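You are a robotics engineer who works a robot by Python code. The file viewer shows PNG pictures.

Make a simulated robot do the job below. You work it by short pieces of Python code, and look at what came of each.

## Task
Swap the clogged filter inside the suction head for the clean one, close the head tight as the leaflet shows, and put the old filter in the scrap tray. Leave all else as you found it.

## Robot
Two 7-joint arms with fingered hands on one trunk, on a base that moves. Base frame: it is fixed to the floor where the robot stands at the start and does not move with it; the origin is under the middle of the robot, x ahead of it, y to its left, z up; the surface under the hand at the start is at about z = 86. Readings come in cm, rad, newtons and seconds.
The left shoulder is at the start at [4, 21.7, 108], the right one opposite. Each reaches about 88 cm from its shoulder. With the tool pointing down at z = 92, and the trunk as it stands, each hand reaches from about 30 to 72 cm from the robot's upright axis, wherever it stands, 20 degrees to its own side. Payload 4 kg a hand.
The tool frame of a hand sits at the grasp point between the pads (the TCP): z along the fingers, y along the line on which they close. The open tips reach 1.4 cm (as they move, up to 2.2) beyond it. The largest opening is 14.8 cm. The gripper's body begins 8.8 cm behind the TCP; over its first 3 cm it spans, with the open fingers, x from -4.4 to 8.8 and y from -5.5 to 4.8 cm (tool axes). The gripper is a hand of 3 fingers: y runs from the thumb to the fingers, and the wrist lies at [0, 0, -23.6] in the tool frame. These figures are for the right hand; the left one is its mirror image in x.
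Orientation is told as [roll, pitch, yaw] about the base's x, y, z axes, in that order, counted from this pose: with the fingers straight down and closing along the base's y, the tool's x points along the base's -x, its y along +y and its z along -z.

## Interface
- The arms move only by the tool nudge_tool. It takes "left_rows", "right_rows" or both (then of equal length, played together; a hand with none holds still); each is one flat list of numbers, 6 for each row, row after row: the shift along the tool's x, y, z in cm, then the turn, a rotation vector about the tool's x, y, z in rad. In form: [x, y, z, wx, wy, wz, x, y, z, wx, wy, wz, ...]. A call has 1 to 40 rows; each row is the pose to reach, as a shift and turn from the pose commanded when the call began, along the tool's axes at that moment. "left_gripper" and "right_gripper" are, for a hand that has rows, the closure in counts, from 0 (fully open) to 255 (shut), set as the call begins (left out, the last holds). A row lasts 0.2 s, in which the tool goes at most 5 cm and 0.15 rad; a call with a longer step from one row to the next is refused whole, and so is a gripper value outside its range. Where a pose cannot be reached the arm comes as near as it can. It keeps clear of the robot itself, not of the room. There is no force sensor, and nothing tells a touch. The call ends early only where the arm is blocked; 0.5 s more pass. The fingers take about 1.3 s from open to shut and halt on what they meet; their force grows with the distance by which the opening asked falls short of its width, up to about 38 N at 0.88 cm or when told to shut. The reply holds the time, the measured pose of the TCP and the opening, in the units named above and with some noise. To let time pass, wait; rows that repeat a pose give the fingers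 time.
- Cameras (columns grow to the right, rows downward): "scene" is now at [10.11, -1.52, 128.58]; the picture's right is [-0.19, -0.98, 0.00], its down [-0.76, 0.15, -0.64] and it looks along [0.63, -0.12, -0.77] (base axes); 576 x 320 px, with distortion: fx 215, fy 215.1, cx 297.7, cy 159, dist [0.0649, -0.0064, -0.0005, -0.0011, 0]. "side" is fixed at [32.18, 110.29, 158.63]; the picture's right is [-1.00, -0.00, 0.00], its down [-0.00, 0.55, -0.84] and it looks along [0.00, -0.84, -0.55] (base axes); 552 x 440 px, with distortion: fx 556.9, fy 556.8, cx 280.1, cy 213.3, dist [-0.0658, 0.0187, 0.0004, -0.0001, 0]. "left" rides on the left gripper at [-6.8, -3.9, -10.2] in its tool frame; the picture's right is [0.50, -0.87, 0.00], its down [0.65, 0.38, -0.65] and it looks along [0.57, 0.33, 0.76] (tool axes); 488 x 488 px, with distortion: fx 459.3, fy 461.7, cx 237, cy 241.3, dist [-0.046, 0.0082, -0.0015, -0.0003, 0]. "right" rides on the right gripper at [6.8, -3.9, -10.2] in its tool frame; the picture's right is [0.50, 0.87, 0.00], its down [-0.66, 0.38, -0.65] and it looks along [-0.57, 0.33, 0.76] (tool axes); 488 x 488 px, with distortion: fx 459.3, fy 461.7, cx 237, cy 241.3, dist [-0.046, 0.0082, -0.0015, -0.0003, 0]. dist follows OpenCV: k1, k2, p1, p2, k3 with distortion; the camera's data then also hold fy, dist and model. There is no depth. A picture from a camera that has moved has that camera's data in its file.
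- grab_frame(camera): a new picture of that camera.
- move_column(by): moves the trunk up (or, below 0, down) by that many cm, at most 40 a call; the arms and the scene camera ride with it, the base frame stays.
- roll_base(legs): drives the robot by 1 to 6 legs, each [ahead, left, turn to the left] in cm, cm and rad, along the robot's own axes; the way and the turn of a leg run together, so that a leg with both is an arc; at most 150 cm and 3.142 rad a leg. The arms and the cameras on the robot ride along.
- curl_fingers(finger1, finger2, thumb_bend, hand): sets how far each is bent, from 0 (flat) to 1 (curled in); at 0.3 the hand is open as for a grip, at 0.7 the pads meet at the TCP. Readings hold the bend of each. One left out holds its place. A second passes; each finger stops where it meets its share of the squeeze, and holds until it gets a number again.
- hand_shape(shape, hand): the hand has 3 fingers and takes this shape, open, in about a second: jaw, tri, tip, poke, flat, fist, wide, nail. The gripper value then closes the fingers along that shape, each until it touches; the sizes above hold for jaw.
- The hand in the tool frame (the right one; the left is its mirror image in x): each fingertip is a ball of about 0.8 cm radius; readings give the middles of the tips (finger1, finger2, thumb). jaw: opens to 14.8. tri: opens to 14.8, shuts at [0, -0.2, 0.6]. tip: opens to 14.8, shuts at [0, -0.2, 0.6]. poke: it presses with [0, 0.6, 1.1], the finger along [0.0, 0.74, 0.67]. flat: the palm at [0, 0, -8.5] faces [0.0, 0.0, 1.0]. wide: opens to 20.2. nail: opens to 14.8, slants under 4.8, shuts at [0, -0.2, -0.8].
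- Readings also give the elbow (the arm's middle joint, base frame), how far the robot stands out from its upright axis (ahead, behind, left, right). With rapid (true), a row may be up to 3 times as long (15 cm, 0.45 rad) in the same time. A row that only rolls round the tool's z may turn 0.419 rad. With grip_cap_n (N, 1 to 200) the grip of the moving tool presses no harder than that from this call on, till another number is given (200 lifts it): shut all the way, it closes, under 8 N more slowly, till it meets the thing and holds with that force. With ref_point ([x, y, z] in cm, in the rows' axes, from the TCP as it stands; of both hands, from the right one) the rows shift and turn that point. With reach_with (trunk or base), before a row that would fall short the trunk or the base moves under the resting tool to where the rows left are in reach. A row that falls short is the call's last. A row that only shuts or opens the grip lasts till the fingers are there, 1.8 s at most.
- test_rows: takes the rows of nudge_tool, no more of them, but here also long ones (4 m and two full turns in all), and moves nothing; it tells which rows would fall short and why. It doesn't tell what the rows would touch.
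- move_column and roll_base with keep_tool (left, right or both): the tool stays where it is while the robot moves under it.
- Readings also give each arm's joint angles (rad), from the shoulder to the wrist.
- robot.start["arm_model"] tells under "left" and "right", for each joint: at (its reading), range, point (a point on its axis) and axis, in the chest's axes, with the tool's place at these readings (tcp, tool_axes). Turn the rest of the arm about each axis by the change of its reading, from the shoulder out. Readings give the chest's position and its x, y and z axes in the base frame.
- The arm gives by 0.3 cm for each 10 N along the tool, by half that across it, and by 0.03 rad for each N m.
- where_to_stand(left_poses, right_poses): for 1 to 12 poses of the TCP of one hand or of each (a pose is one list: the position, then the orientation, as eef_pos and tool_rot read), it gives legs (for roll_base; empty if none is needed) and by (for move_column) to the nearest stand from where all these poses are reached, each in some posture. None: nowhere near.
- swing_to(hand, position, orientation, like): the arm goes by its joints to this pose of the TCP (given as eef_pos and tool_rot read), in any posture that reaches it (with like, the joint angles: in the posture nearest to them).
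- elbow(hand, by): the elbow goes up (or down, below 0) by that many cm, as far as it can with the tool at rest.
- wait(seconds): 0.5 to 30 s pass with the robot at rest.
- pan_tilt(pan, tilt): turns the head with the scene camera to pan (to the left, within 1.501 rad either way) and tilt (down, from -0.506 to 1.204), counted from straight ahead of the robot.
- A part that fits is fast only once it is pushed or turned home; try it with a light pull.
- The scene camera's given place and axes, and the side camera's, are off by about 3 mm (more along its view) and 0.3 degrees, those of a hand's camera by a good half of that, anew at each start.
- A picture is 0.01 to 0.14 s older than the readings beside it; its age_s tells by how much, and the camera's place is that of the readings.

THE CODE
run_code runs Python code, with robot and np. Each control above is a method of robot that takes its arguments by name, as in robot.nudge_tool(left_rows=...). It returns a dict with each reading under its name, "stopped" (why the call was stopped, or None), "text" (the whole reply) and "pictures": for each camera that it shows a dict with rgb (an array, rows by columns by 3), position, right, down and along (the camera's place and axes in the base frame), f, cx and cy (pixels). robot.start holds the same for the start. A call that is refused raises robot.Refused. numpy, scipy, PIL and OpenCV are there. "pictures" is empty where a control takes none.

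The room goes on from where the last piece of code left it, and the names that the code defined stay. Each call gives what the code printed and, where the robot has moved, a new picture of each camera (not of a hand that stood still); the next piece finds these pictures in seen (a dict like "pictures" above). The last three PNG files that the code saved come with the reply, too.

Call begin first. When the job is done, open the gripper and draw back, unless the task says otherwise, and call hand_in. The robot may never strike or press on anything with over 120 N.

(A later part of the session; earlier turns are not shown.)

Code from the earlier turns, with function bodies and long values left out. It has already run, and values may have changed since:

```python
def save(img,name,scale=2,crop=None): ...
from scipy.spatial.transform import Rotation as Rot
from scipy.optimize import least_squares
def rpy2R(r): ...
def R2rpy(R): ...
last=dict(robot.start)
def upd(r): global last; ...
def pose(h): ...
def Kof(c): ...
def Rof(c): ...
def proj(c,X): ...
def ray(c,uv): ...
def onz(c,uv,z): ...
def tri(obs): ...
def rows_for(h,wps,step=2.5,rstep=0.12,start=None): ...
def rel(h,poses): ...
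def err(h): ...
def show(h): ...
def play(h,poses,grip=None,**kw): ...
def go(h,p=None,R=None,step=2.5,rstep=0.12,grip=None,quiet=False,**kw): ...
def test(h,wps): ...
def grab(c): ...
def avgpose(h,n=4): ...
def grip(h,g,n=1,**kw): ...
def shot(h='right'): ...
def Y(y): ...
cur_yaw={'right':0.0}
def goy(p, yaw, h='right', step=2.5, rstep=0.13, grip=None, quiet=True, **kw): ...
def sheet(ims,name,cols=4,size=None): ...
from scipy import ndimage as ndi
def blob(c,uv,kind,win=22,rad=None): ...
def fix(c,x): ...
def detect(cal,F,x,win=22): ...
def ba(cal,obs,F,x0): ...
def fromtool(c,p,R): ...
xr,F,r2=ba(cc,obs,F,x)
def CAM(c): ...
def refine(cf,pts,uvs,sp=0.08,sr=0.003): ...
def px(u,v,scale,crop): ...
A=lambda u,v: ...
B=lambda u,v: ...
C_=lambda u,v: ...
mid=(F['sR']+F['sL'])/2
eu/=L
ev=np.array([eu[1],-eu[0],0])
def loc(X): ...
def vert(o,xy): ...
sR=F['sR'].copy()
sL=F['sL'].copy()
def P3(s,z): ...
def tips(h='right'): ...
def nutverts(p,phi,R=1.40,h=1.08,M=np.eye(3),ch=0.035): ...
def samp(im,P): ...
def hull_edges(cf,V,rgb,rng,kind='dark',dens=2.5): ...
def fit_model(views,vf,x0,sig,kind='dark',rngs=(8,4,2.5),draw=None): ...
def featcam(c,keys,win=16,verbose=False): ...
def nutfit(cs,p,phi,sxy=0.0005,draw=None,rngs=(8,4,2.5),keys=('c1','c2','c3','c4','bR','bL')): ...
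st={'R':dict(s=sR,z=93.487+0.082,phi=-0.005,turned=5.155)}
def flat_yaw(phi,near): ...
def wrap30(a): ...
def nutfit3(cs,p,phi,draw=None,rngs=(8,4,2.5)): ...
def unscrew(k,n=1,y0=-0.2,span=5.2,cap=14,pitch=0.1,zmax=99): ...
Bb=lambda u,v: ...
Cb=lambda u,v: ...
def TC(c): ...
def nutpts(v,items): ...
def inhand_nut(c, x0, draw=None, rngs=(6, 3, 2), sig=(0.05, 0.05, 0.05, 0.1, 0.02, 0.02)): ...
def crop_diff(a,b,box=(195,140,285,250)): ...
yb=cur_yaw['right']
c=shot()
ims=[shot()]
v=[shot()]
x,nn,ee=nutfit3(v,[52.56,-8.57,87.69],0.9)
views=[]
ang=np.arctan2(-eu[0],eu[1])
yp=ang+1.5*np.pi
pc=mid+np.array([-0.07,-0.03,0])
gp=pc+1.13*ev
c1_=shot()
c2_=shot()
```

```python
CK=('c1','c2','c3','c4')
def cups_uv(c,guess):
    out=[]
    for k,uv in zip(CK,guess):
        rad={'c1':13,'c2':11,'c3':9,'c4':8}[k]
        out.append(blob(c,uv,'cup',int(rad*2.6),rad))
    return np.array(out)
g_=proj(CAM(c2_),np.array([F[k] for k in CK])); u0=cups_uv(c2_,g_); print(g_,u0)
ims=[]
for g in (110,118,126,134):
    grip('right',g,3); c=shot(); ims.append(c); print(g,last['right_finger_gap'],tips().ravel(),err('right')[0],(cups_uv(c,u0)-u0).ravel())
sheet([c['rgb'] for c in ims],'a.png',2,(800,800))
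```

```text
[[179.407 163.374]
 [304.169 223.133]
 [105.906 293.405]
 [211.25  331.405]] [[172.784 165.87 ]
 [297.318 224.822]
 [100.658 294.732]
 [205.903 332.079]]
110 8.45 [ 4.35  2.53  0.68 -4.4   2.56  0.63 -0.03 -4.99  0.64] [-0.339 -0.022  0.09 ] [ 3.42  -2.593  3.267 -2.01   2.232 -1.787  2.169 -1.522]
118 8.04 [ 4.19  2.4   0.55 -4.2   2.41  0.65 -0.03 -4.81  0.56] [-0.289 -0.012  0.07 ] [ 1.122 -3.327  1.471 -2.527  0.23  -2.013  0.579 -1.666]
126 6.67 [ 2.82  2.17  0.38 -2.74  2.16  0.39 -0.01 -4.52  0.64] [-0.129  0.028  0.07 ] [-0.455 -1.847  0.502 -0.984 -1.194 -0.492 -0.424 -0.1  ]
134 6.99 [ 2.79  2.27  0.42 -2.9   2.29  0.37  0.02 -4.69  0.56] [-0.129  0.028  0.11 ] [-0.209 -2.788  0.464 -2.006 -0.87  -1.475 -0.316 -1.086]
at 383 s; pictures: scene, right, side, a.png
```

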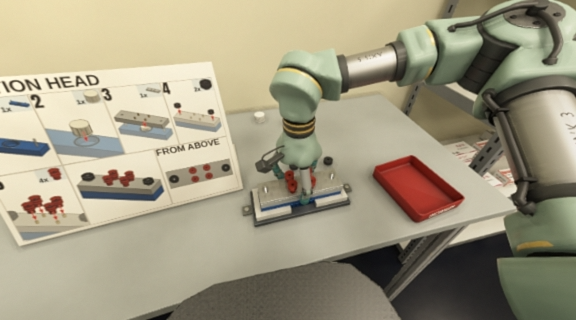

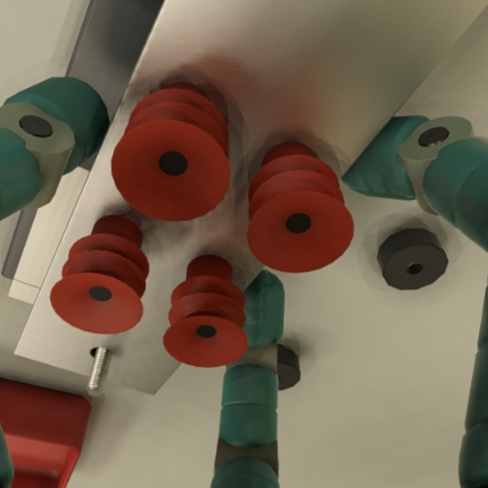

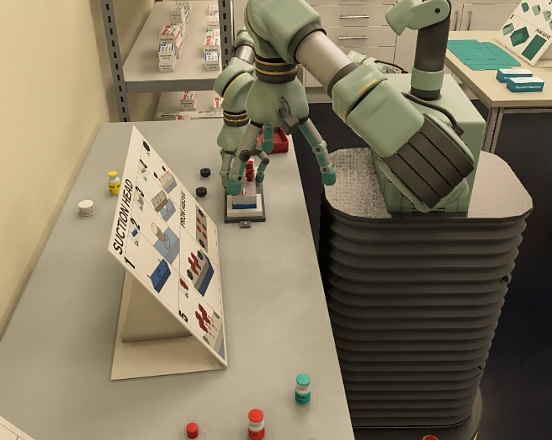

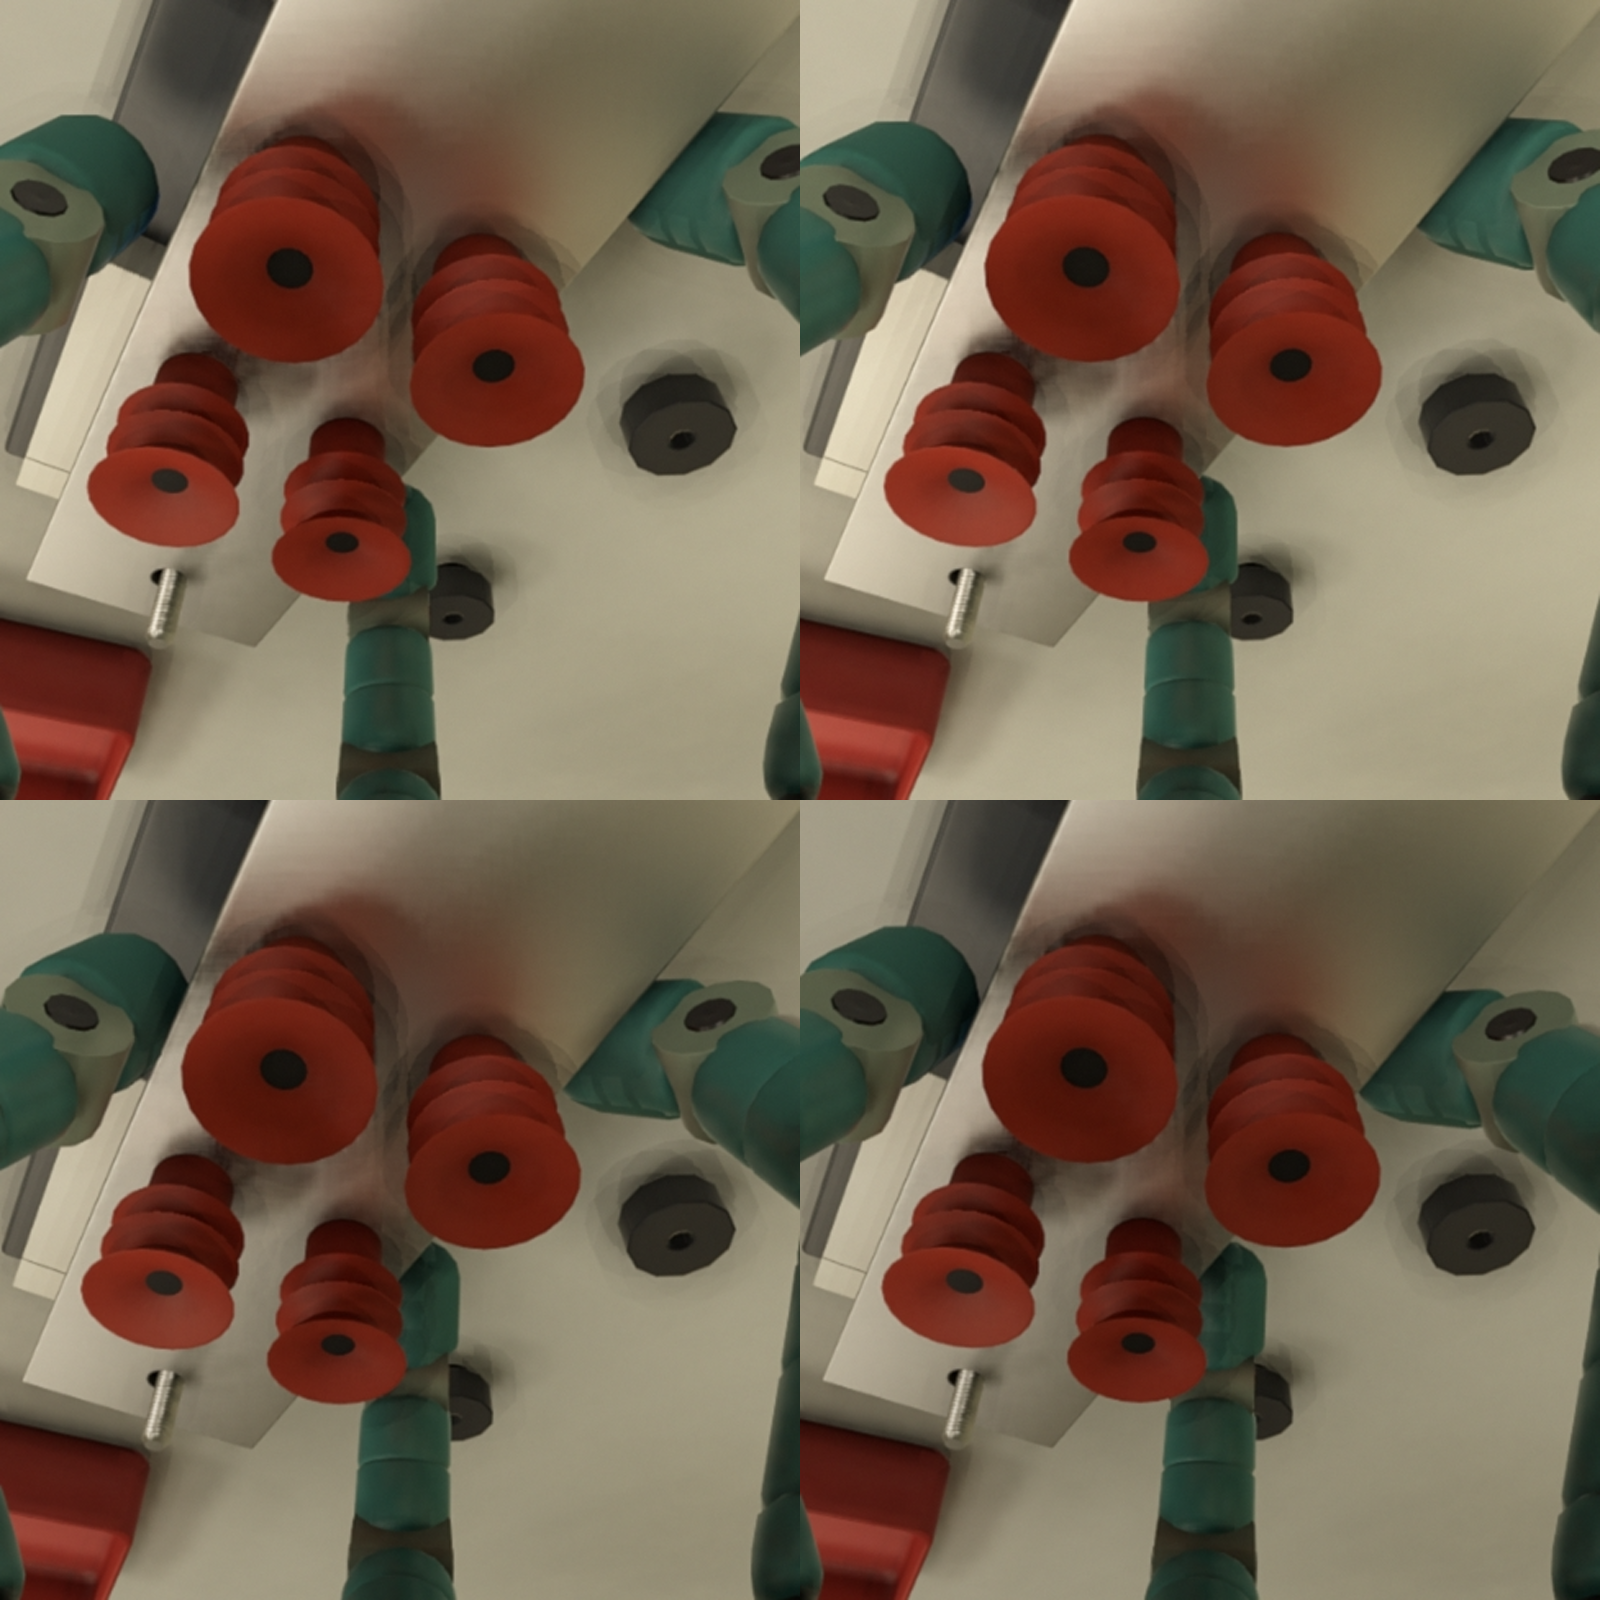

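```python
grip('right',145,3); c=shot(); u1=cups_uv(c,u0); print(last['right_finger_gap'],tips().ravel(),err('right')[0],(u1-u0).ravel())
ims=[c]
for dz in (0.3,0.6,1.0,1.4):
    goy(P3(gp,91.35+dz),yp,step=0.15); c=shot(); ims.append(c); d=(cups_uv(c,u1)-u1); print(dz,last['right_finger_gap'],tips().ravel(),err('right'),d.ravel())
    if np.abs(d).max()>5: break
sheet([c['rgb'][200:440,0:240] for c in ims],'a.png',3,(640,640))
```

```text
6.66 [ 2.68  1.98  0.55 -2.77  2.12  0.44  0.02 -4.69  0.56] [-0.039  0.038  0.2  ] [-8.409 -8.14  -6.351 -7.149 -6.896 -5.131 -5.468 -4.705]
0.3 6.53 [ 2.6   2.02  0.52 -2.54  1.97  0.45  0.02 -4.69  0.56] (array([-0.019,  0.038, -0.06 ]), array([-0.001, -0.003,  0.   ])) [-0.927 -1.16  -0.929 -0.944 -0.6   -1.122 -0.694 -0.862]
0.6 6.53 [ 2.6   2.02  0.52 -2.54  1.97  0.45  0.02 -4.69  0.56] (array([ 0.091, -0.092, -0.2  ]), array([-0.001, -0.005,  0.   ])) [-0.675 -2.134 -1.032 -1.836 -0.358 -2.132 -0.691 -1.735]
1.0 6.46 [ 2.65  2.09  0.49 -2.6   2.12  0.5  -0.07 -4.58  0.66] (array([-0.079,  0.038, -0.28 ]), array([-0.004, -0.004,  0.003])) [ 3.515 -2.635  1.704 -2.845  3.227 -3.327  1.922 -3.206]
1.4 6.5 [ 2.65  2.09  0.49 -2.6   2.12  0.5   0.03 -4.72  0.62] (array([-0.059, -0.092, -0.12 ]), array([-0.003, -0.004, -0.001])) [ -0.335 -20.695  -5.791 -16.349   3.35  -18.856  -2.162 -15.222]
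at 389 s; pictures: scene, right, side, a.png
```

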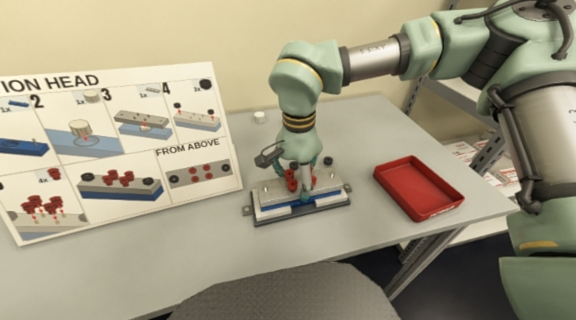

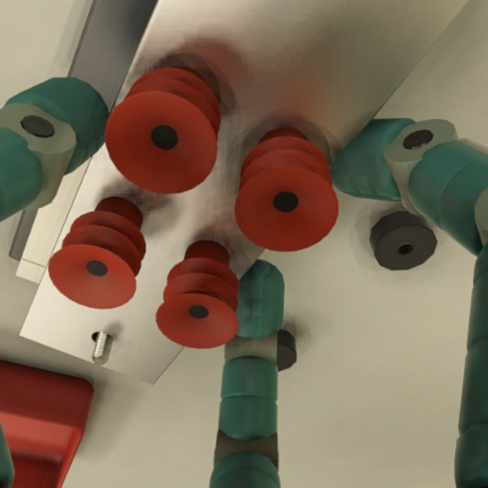

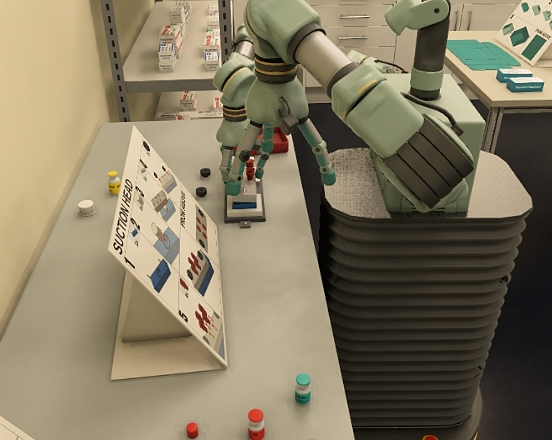

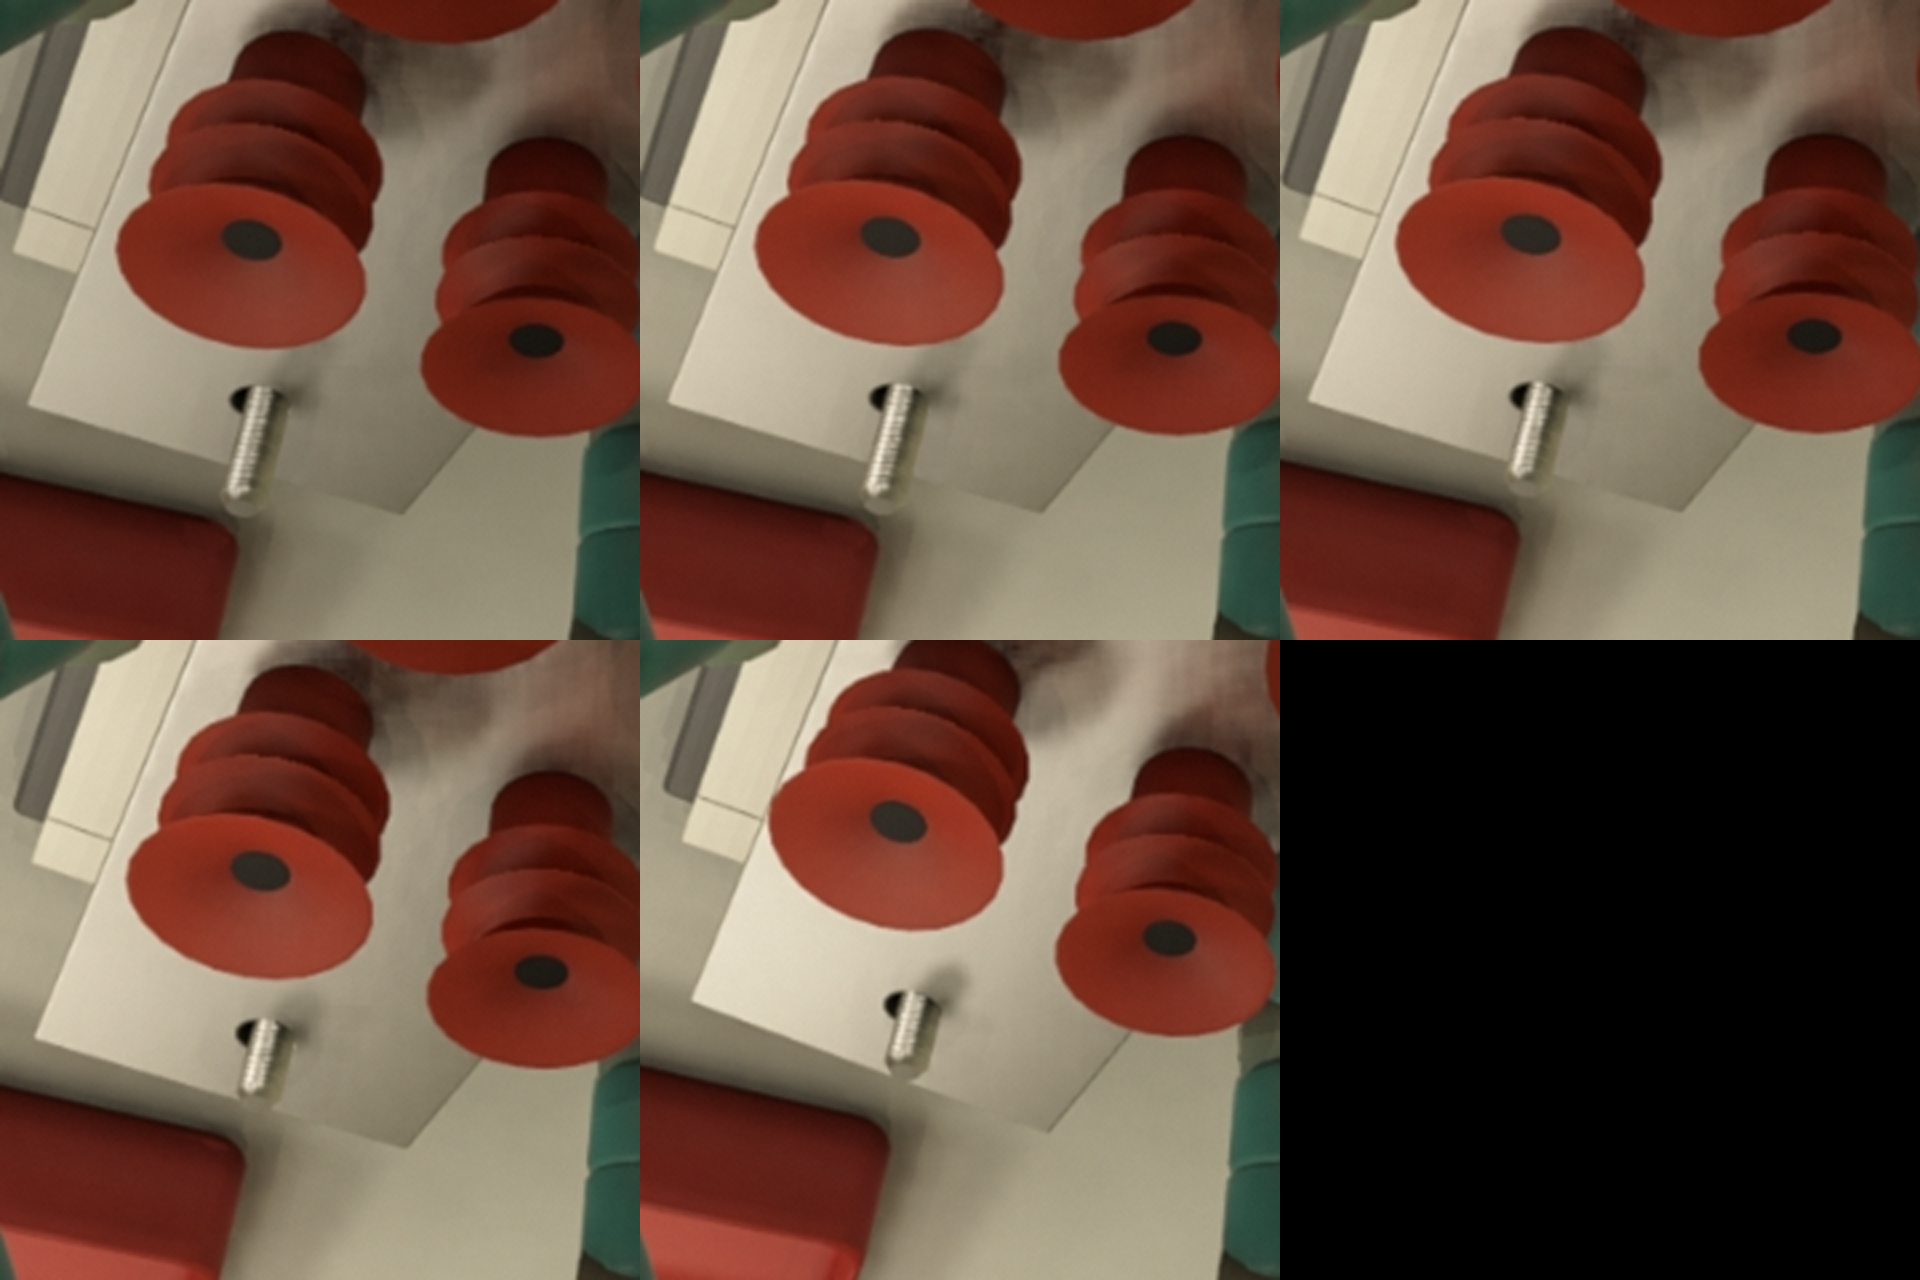

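```python
ZT=91.72
Rh=np.c_[ev,eu,[0,0,1]]  # head frame: x=v, y=u
print(np.linalg.det(Rh))
PM={k:Rh.T@(F[k]-P3(mid,ZT)) for k in CK}; print(PM)
PM['kn']=np.array([-2.73,-9.47,0]); PM['kf']=np.array([2.73,-9.47,0]); PM['hR']=np.array([0,-7.79,0]); PM['hL']=np.array([0,7.79,0])
def platefit(cf,d,p0=None,R_=None):
    ks=list(d); X=np.array([PM[k] for k in ks]); uv=np.array([d[k] for k in ks]); w=np.array([1 if k[0]=='c' else 0.4 for k in ks])[:,None]
    p0=P3(mid,ZT) if p0 is None else p0; R_=Rh if R_ is None else R_
    f=lambda v:(w*(proj(cf,X@(R_@Rot.from_rotvec(v[3:]).as_matrix()).T+p0+R_@v[:3])-uv)).ravel()
    s=least_squares(f,np.zeros(6),x_scale=[1,1,1,.1,.1,.1]); return s.x,float(np.abs(s.fun).max())
for c in [c2_]+ims:
    u=cups_uv(c,u1 if c is not ims[-1] else u1+[0,-17]); print(c['cp'][2],platefit(CAM(c),dict(zip(CK,u))))
c=grab('side'); save(c['rgb'],'a.png',8,(200,140,300,240))
c=grab('scene'); save(c['rgb'],'b.png',8,(230,140,370,240))
```

```text
1.0
{'c1': array([-1.448,  2.095,  2.279]), 'c2': array([1.451, 2.093, 2.289]), 'c3': array([-1.448, -2.095,  2.278]), 'c4': array([ 1.447, -2.095,  2.298])}
91.35 (array([-0.103, -0.123, -0.017, -0.   ,  0.006, -0.002]), 0.018466075229497392)
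91.35 (array([-0.313, -0.055, -0.043, -0.001,  0.008, -0.001]), 0.026869271157750063)
91.64999999999999 (array([-0.329, -0.054,  0.235, -0.001,  0.006, -0.   ]), 0.01728730324555272)
91.94999999999999 (array([-0.328, -0.054,  0.505, -0.001,  0.004, -0.001]), 0.014356219916635382)
92.35 (array([-0.259, -0.05 ,  0.831, -0.002,  0.007, -0.002]), 0.023347459877271604)
92.75 (array([-0.259, -0.046,  0.773, -0.003, -0.062, -0.001]), 0.03816742442757004)
at 389 s; pictures: a.png, b.png
```

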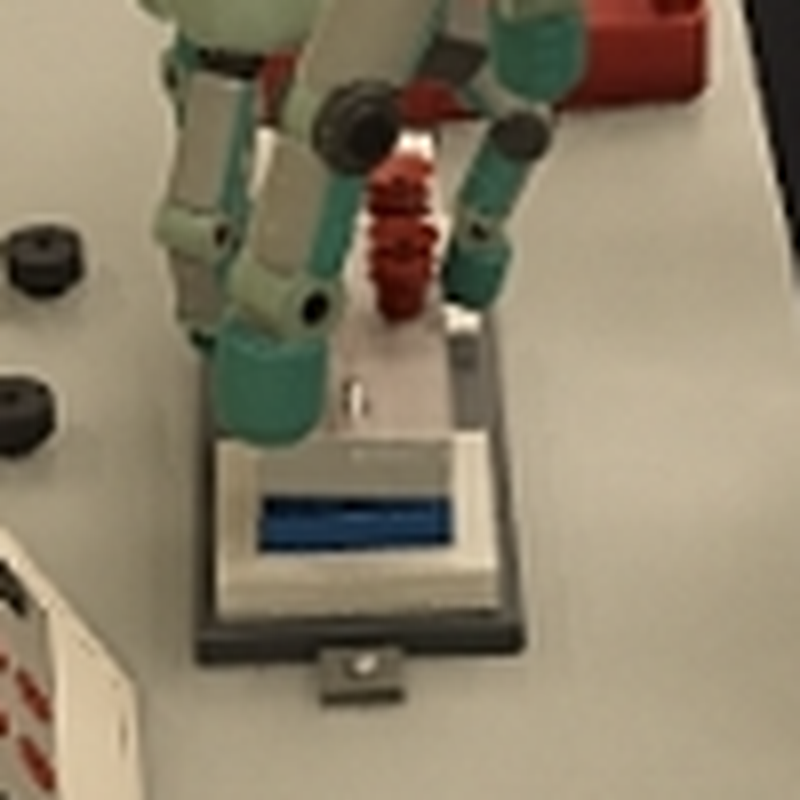

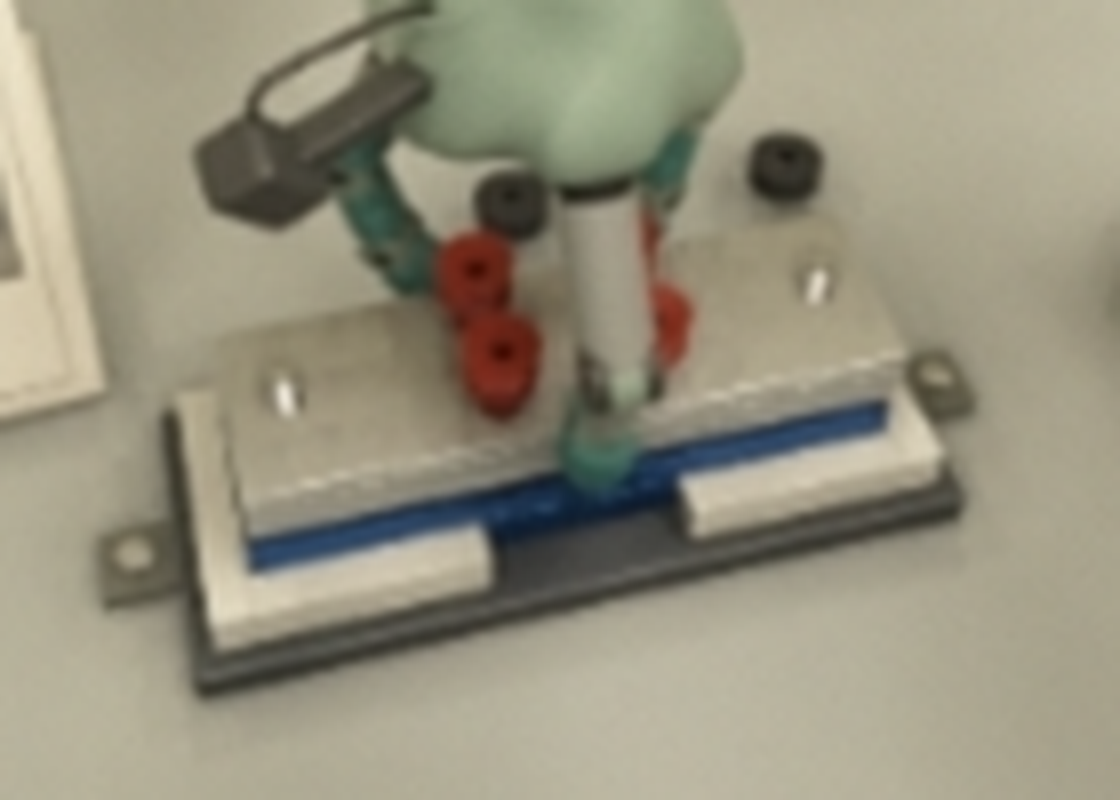

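```python
gp2=gp+0.2*ev
goy(P3(gp2,92.7),yp,step=0.1,quiet=False)
ug=u1+[0,-17]
for z in (92.3,92.0,91.8):
    goy(P3(gp2,z),yp,step=0.15,quiet=False); c=shot(); ug=cups_uv(c,ug); print(platefit(CAM(c),dict(zip(CK,ug))))
grip('right',75,4); show('right'); c=shot()
ug=cups_uv(c,proj(CAM(c),np.array([F[k] for k in CK]))); print(platefit(CAM(c),dict(zip(CK,ug))))
```

```text
right pos [42.86 -7.85 92.86] rot [ 0.004 -0.003 -1.498] gap 6.41 err [-0.248  0.023  0.16 ] [-0.003 -0.004 -0.001] t 390.0
right pos [42.9  -7.9  92.88] rot [ 0.    -0.003 -1.495] gap 6.38 err [-0.208 -0.027  0.58 ] [-0.003 -0.     0.002] t 391.3
Traceback (most recent call last):
  File "code33", line 6, in <module>
    goy(P3(gp2,z),yp,step=0.15,quiet=False); c=shot(); ug=cups_uv(c,ug); print(platefit(CAM(c),dict(zip(CK,ug))))
                                                          ~~~~~~~^^^^^^
  File "code30", line 8, in cups_uv
    return np.array(out)
           ~~~~~~~~^^^^^
ValueError: setting an array element with a sequence. The requested array has an inhomogeneous shape after 1 dimensions. The detected shape was (4,) + inhomogeneous part.
at 391 s; pictures: scene, side
```

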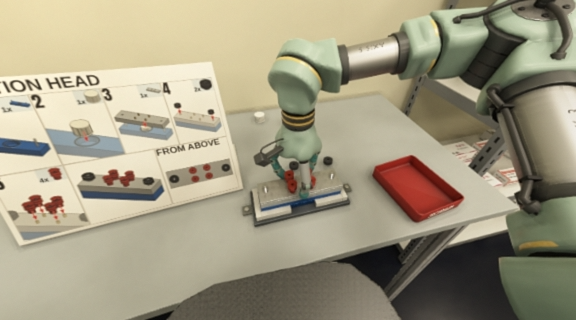

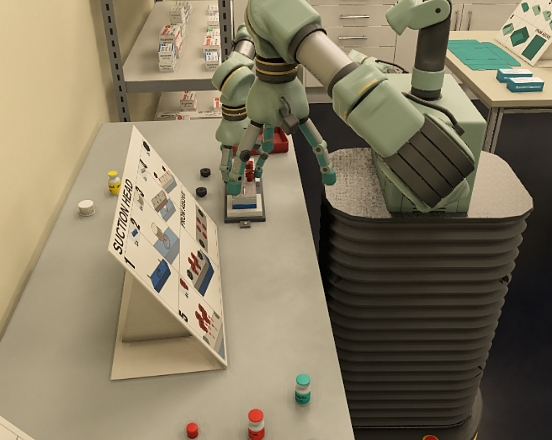

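```python
def find_cups(c):
    im=c['rgb'].astype(float); red=(im[...,0]>1.7*im[...,1])&(im[...,0]>50)
    red=ndi.binary_closing(red,iterations=1); holes=ndi.binary_fill_holes(red)&~red
    lab,n=ndi.label(holes); out=[]
    for i in range(1,n+1):
        m=lab==i; a=m.sum()
        if 25<a<900:
            yy,xx=np.nonzero(m); rad=np.sqrt(a/np.pi); ev_=np.linalg.eigvalsh(np.cov(xx,yy))
            if ev_[0]/ev_[1]>0.25 and a/(4*np.pi*np.sqrt(ev_.prod()))>0.9 and im[m].mean()<75:
                b=blob(c,(xx.mean(),yy.mean()),'cup',int(max(14,rad*2.6)),rad)
                if b is not None: out.append(b)
    return np.array(out)
def cups_uv(c,guess):
    from scipy.optimize import linear_sum_assignment as lsa
    P_=find_cups(c); D=np.linalg.norm(np.array(guess)[:,None]-P_[None],axis=2); i,j=lsa(D**2); return P_[j]
c=shot(); ug=cups_uv(c,u1); print(ug,platefit(CAM(c),dict(zip(CK,ug))),tips())
save(c['rgb'],'a.png',2)
c=grab('side'); save(c['rgb'],'b.png',8,(200,140,300,240))
```

```text
[[169.764 124.249]
 [283.371 181.37 ]
 [103.989 251.409]
 [201.403 289.148]] (array([-0.143, -0.098, -0.473, -0.003,  0.005, -0.001]), 0.012903759747416643) [[ 2.72  1.88  0.41]
 [-2.94  1.95  0.49]
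 [ 0.06 -4.5   0.51]]
at 391 s; pictures: a.png, b.png
```

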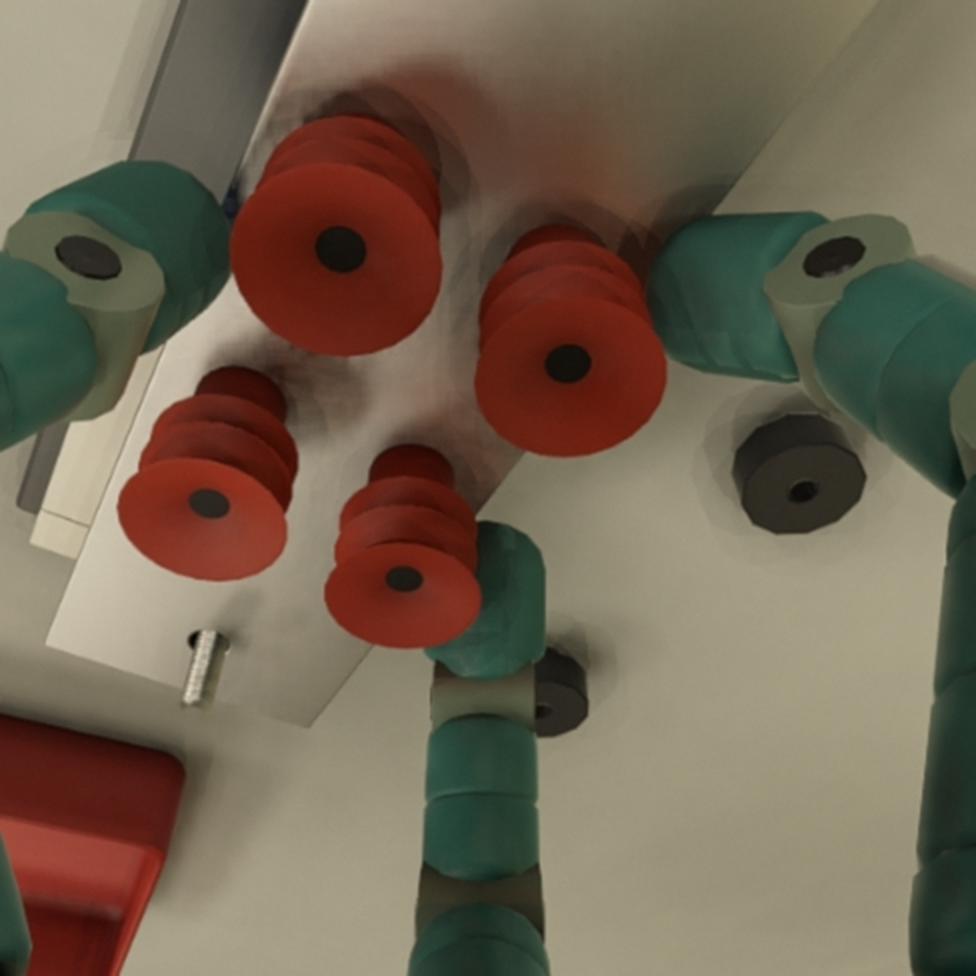

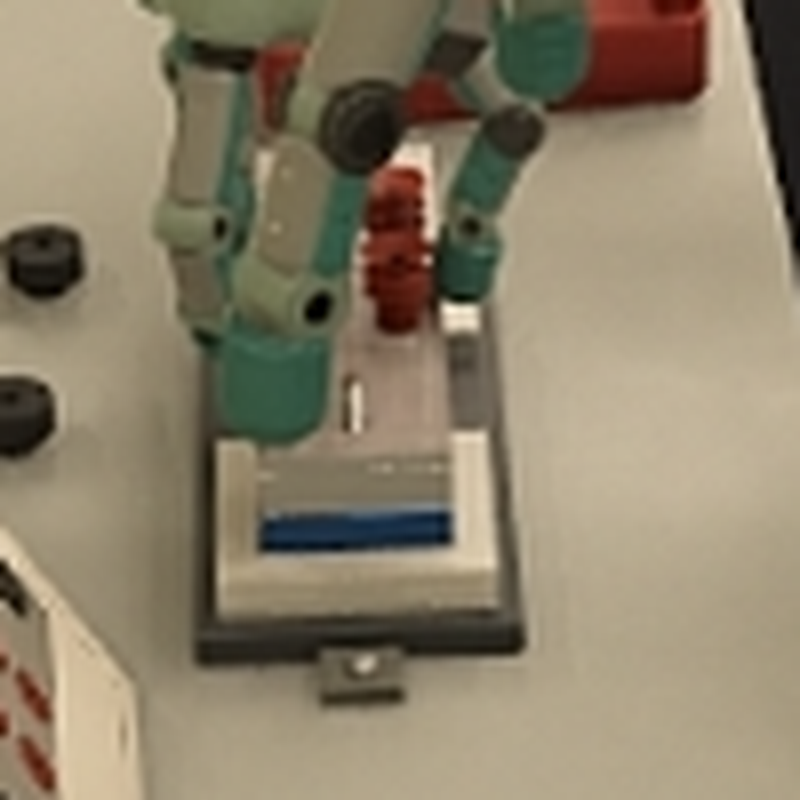

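```python
goy(P3(gp2,92.7),yp,step=0.2)
grip('right',80,4); show('right')
def pf(c,guess=None,p0=None,R_=None):
    g=proj(CAM(c),np.array([F[k] for k in CK])) if guess is None else guess
    u=cups_uv(c,g); x,e=platefit(CAM(c),dict(zip(CK,u)),p0,R_); return x,u
print(pf(shot())[0])
gp3=mid+1.33*ev-0.05*eu
goy(P3(gp3,91.05),yp,step=0.5,quiet=False); print(pf(shot())[0])
grip('right',105,2); print(tips().ravel())
grip('right',255,6,grip_cap_n=200); show('right'); c=shot(); x,u1=pf(c); print(x,tips().ravel(),last['right_bend'])
save(c['rgb'],'a.png',2)
c=grab('side'); save(c['rgb'],'b.png',8,(200,140,300,240))
```

```text
right pos [42.85 -7.91 92.87] rot [ 0.002 -0.005 -1.495] gap 9.83 err [-0.258 -0.037  0.17 ] [-0.005 -0.002  0.002] t 393.9
[-0.105 -0.016 -0.044 -0.002  0.006 -0.   ]
right pos [42.87 -7.87 91.21] rot [ 0.002 -0.005 -1.495] gap 9.83 err [-0.312  0.023  0.16 ] [-0.005 -0.002  0.002] t 395.3
[-0.091 -0.065 -0.082 -0.001  0.006 -0.001]
[ 4.42  2.53  0.57 -4.62  2.66  0.64  0.04 -5.28  0.66]
right pos [43.   -7.94 91.21] rot [ 0.003 -0.004 -1.494] gap 6.98 err [-0.182 -0.047  0.16 ] [-0.004 -0.003  0.003] t 399.0
[-0.221 -0.028 -0.074 -0.001  0.007 -0.002] [ 3.52  2.09  0.63 -2.84  1.92  0.76  0.03 -4.96  0.55] [0.52, 0.56, 0.47]
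at 399 s; pictures: scene, right, side, a.png, b.png
```

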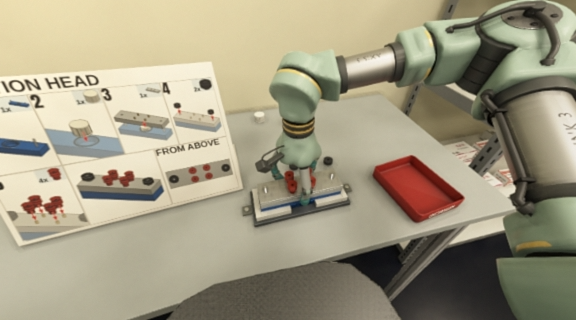

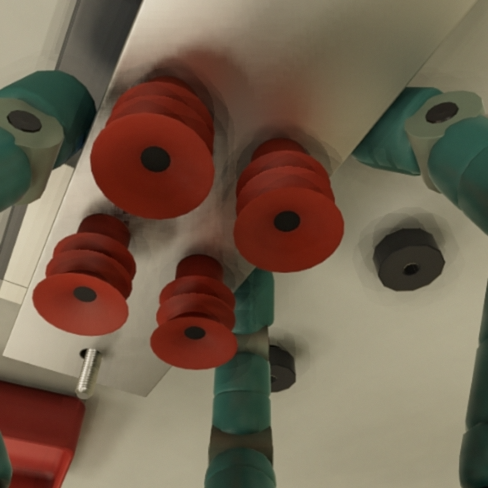

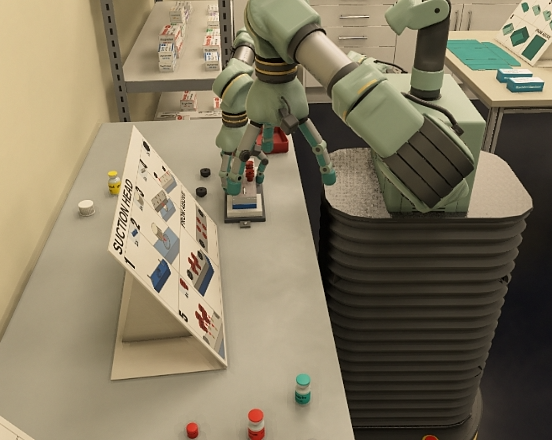

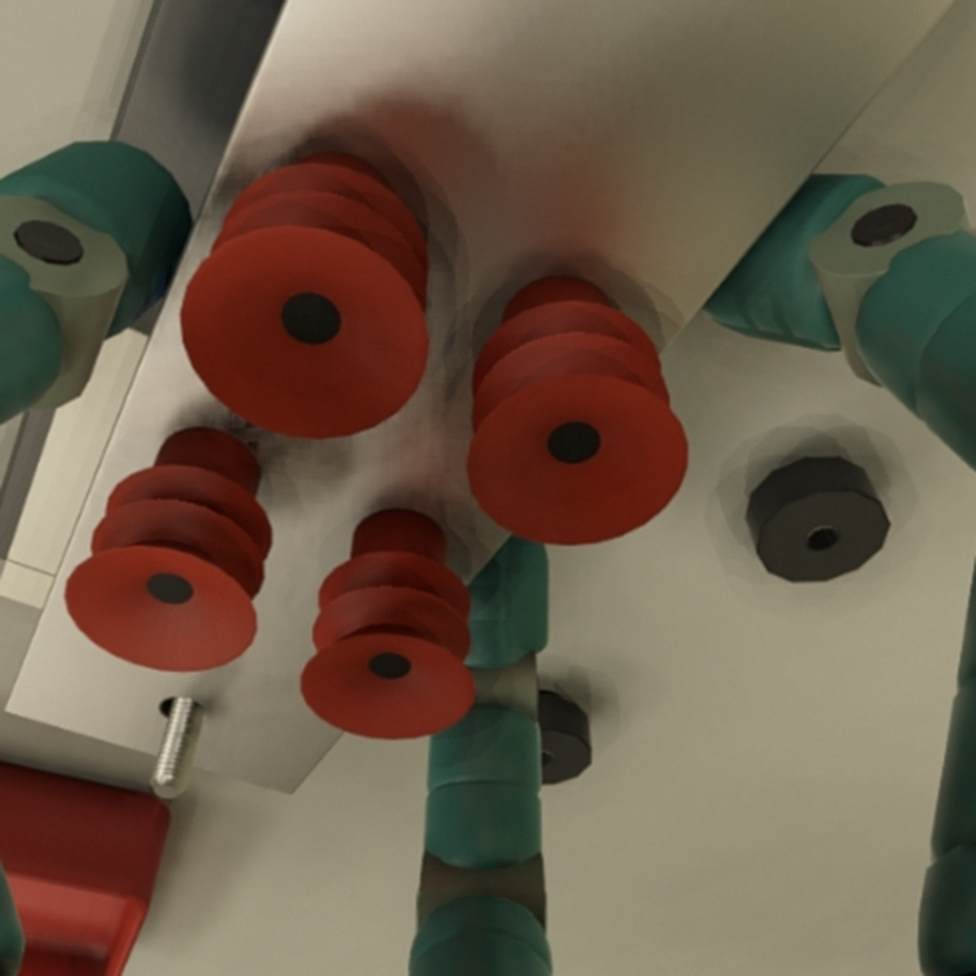

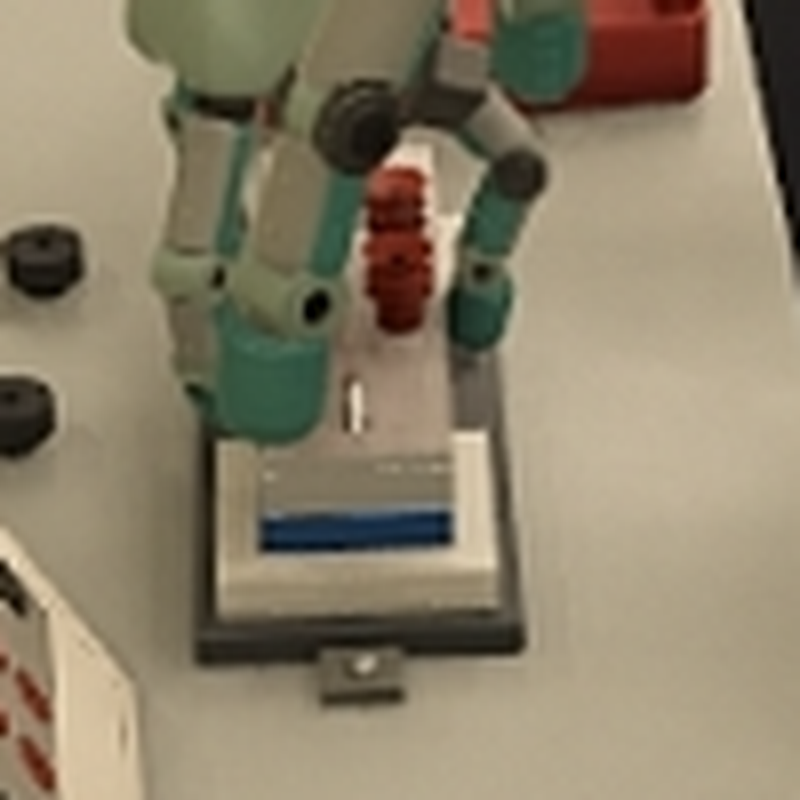

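```python
ims=[]; pp=P3(gp3,91.05)+0.19*ev; ug=u1.copy()
goy(pp,yp,step=0.1); c=shot(); x,ug=pf(c,ug); print(x,err('right')[0]); ims.append(c)
for k in range(6):
    pp=pp+[0,0,0.25]+np.clip(-0.02-x[0],-0.08,0.08)*ev+np.clip(-0.03-x[1],-0.05,0.05)*eu
    goy(pp,yp,step=0.13); c=shot(); x,ug=pf(c,ug); ims.append(c)
    print(round(pp[2],2),x,'slip',round(x[2]-(pp[2]-91.05),3),err('right')[0],last['right_finger_gap'],tips().ravel())
    if x[2]-(pp[2]-91.05)<-0.3 or abs(x[4])>0.04 or abs(x[3])>0.02: break
sheet([c['rgb'][200:440,0:240] for c in ims],'a.png',4,(480,480))
```

```text
[-0.16   0.009 -0.078 -0.001  0.008 -0.003] [-0.072 -0.041  0.14 ]
91.3 [-0.307  0.06   0.019 -0.001  0.009 -0.002] slip -0.231 [-0.054 -0.108  0.09 ] 6.48 [ 3.52  2.09  0.63 -1.78  1.45  0.87  0.   -5.34  0.6 ]
91.55 [-0.245  0.072  0.315 -0.005 -0.002  0.006] slip -0.185 [-0.118 -0.034 -0.13 ] 5.32 [ 1.1   1.41 -0.07  0.08  1.43  0.09  0.03 -5.1   0.53]
91.8 [-0.187  0.042  0.543 -0.028  0.001  0.005] slip -0.207 [-0.061  0.02  -0.08 ] 5.3 [ 1.1   1.41 -0.07  0.11  1.3   0.32  0.03 -5.1   0.53]
at 404 s; pictures: scene, right, side, a.png
```

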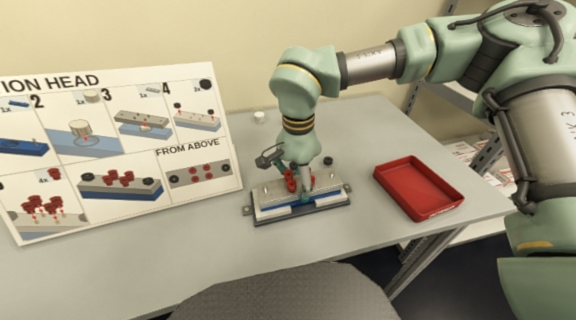

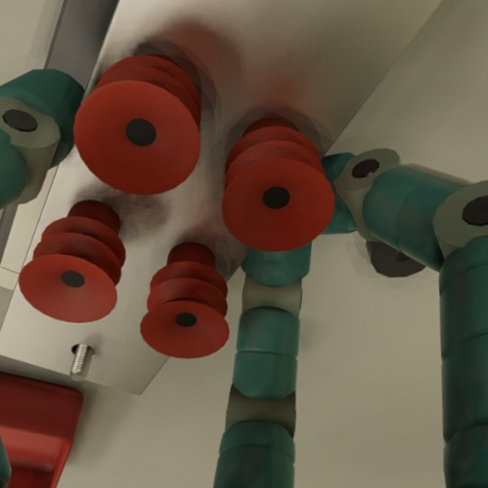

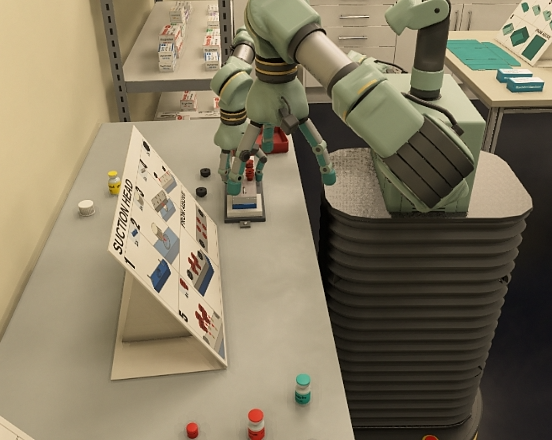

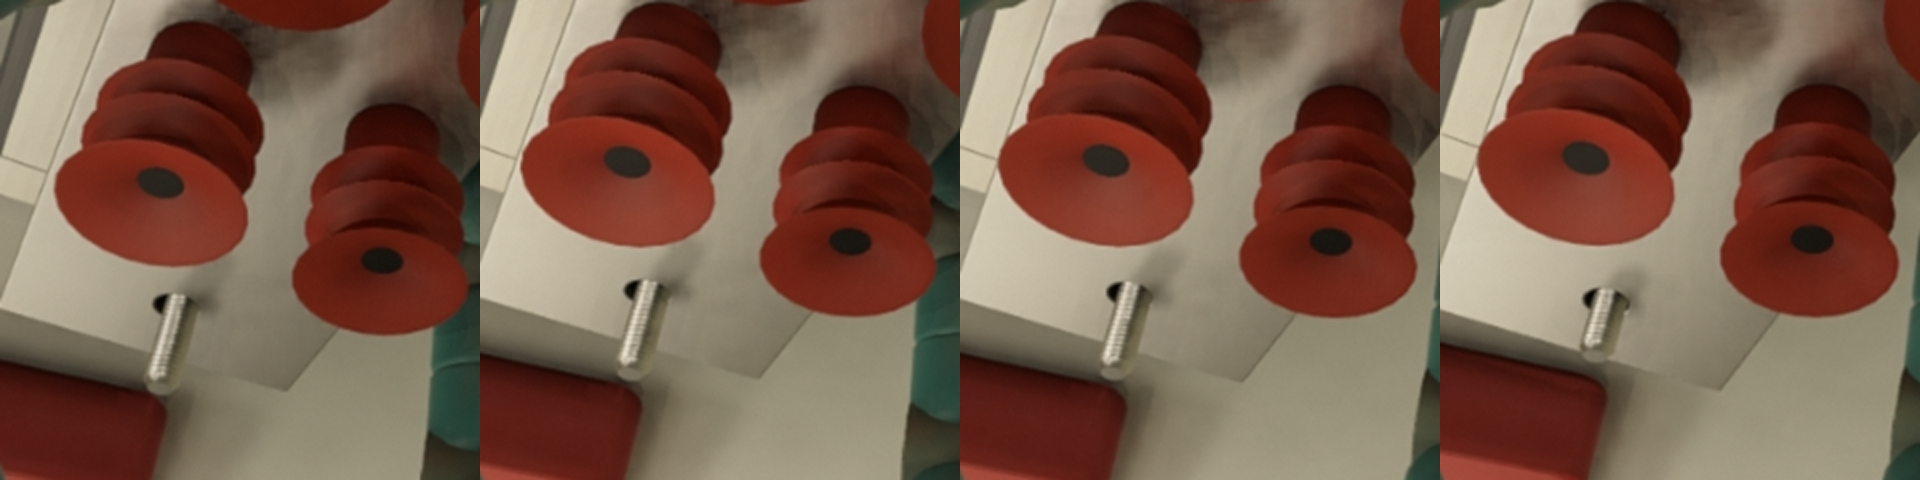

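```python
goy(P3(pp,91.25),yp,step=0.15,quiet=False); c=shot(); x,ug=pf(c,ug); print(x)
grip('right',80,5); 
gp4=mid+1.0*ev-0.05*eu
goy(P3(gp4,91.05),yp,step=0.3,quiet=False); c=shot(); x,ug=pf(c); print(x,tips().ravel(),last['right_bend'])
def curl(f1=None,f2=None,t=None,h='right'):
    a={k:v for k,v in dict(finger1=f1,finger2=f2,thumb_bend=t).items() if v is not None}
    r=upd(robot.curl_fingers(hand=h,**a)); return r
for f,t in ((0.47,0.45),(0.49,0.49),(0.51,0.52),(0.52,0.56)):
    curl(f,f,t); c=shot(); x,ug=pf(c,ug); print(f,t,x,tips().ravel(),last['right_bend'],err('right')[0])
save(c['rgb'],'a.png',2)
```

```text
right pos [43.52 -8.01 91.33] rot [ 0.002 -0.004 -1.499] gap 5.35 err [-0.101 -0.01   0.08 ] [-0.004 -0.002 -0.002] t 404.9
[-0.233 -0.006  0.008 -0.001  0.007  0.002]
right pos [42.59 -7.82 91.14] rot [ 0.003 -0.006 -1.494] gap 10.35 err [-0.263  0.097  0.09 ] [-0.006 -0.003  0.003] t 408.1
[-0.177 -0.009 -0.005 -0.001  0.006 -0.   ] [ 5.03  2.95  0.67 -5.13  2.9   0.61  0.   -5.93  0.67] [0.42, 0.43, 0.42]
0.47 0.45 [-0.172 -0.03  -0.002 -0.001  0.005 -0.   ] [ 4.38  2.42  0.61 -4.3   2.59  0.6   0.   -5.45  0.66] [0.47, 0.47, 0.45] [-0.273  0.117  0.09 ]
0.49 0.49 [-0.227 -0.014 -0.008 -0.001  0.006 -0.   ] [ 4.09  2.3   0.6  -3.96  2.29  0.55 -0.03 -4.71  0.62] [0.49, 0.5, 0.49] [-0.213  0.097  0.09 ]
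0.51 0.52 [-0.005 -0.032  0.015  0.002  0.005 -0.006] [ 3.47  2.43  0.39 -3.52  2.36  0.74  0.02 -4.16  0.62] [0.52, 0.51, 0.52] [-0.303  0.097  0.07 ]
0.52 0.56 [ 0.044 -0.015  0.003  0.002  0.005  0.001] [ 3.65  2.37  0.49 -3.66  2.46  0.78  0.02 -4.16  0.62] [0.51, 0.5, 0.52] [-0.283  0.107  0.08 ]
at 413 s; pictures: scene, right, side, a.png
```

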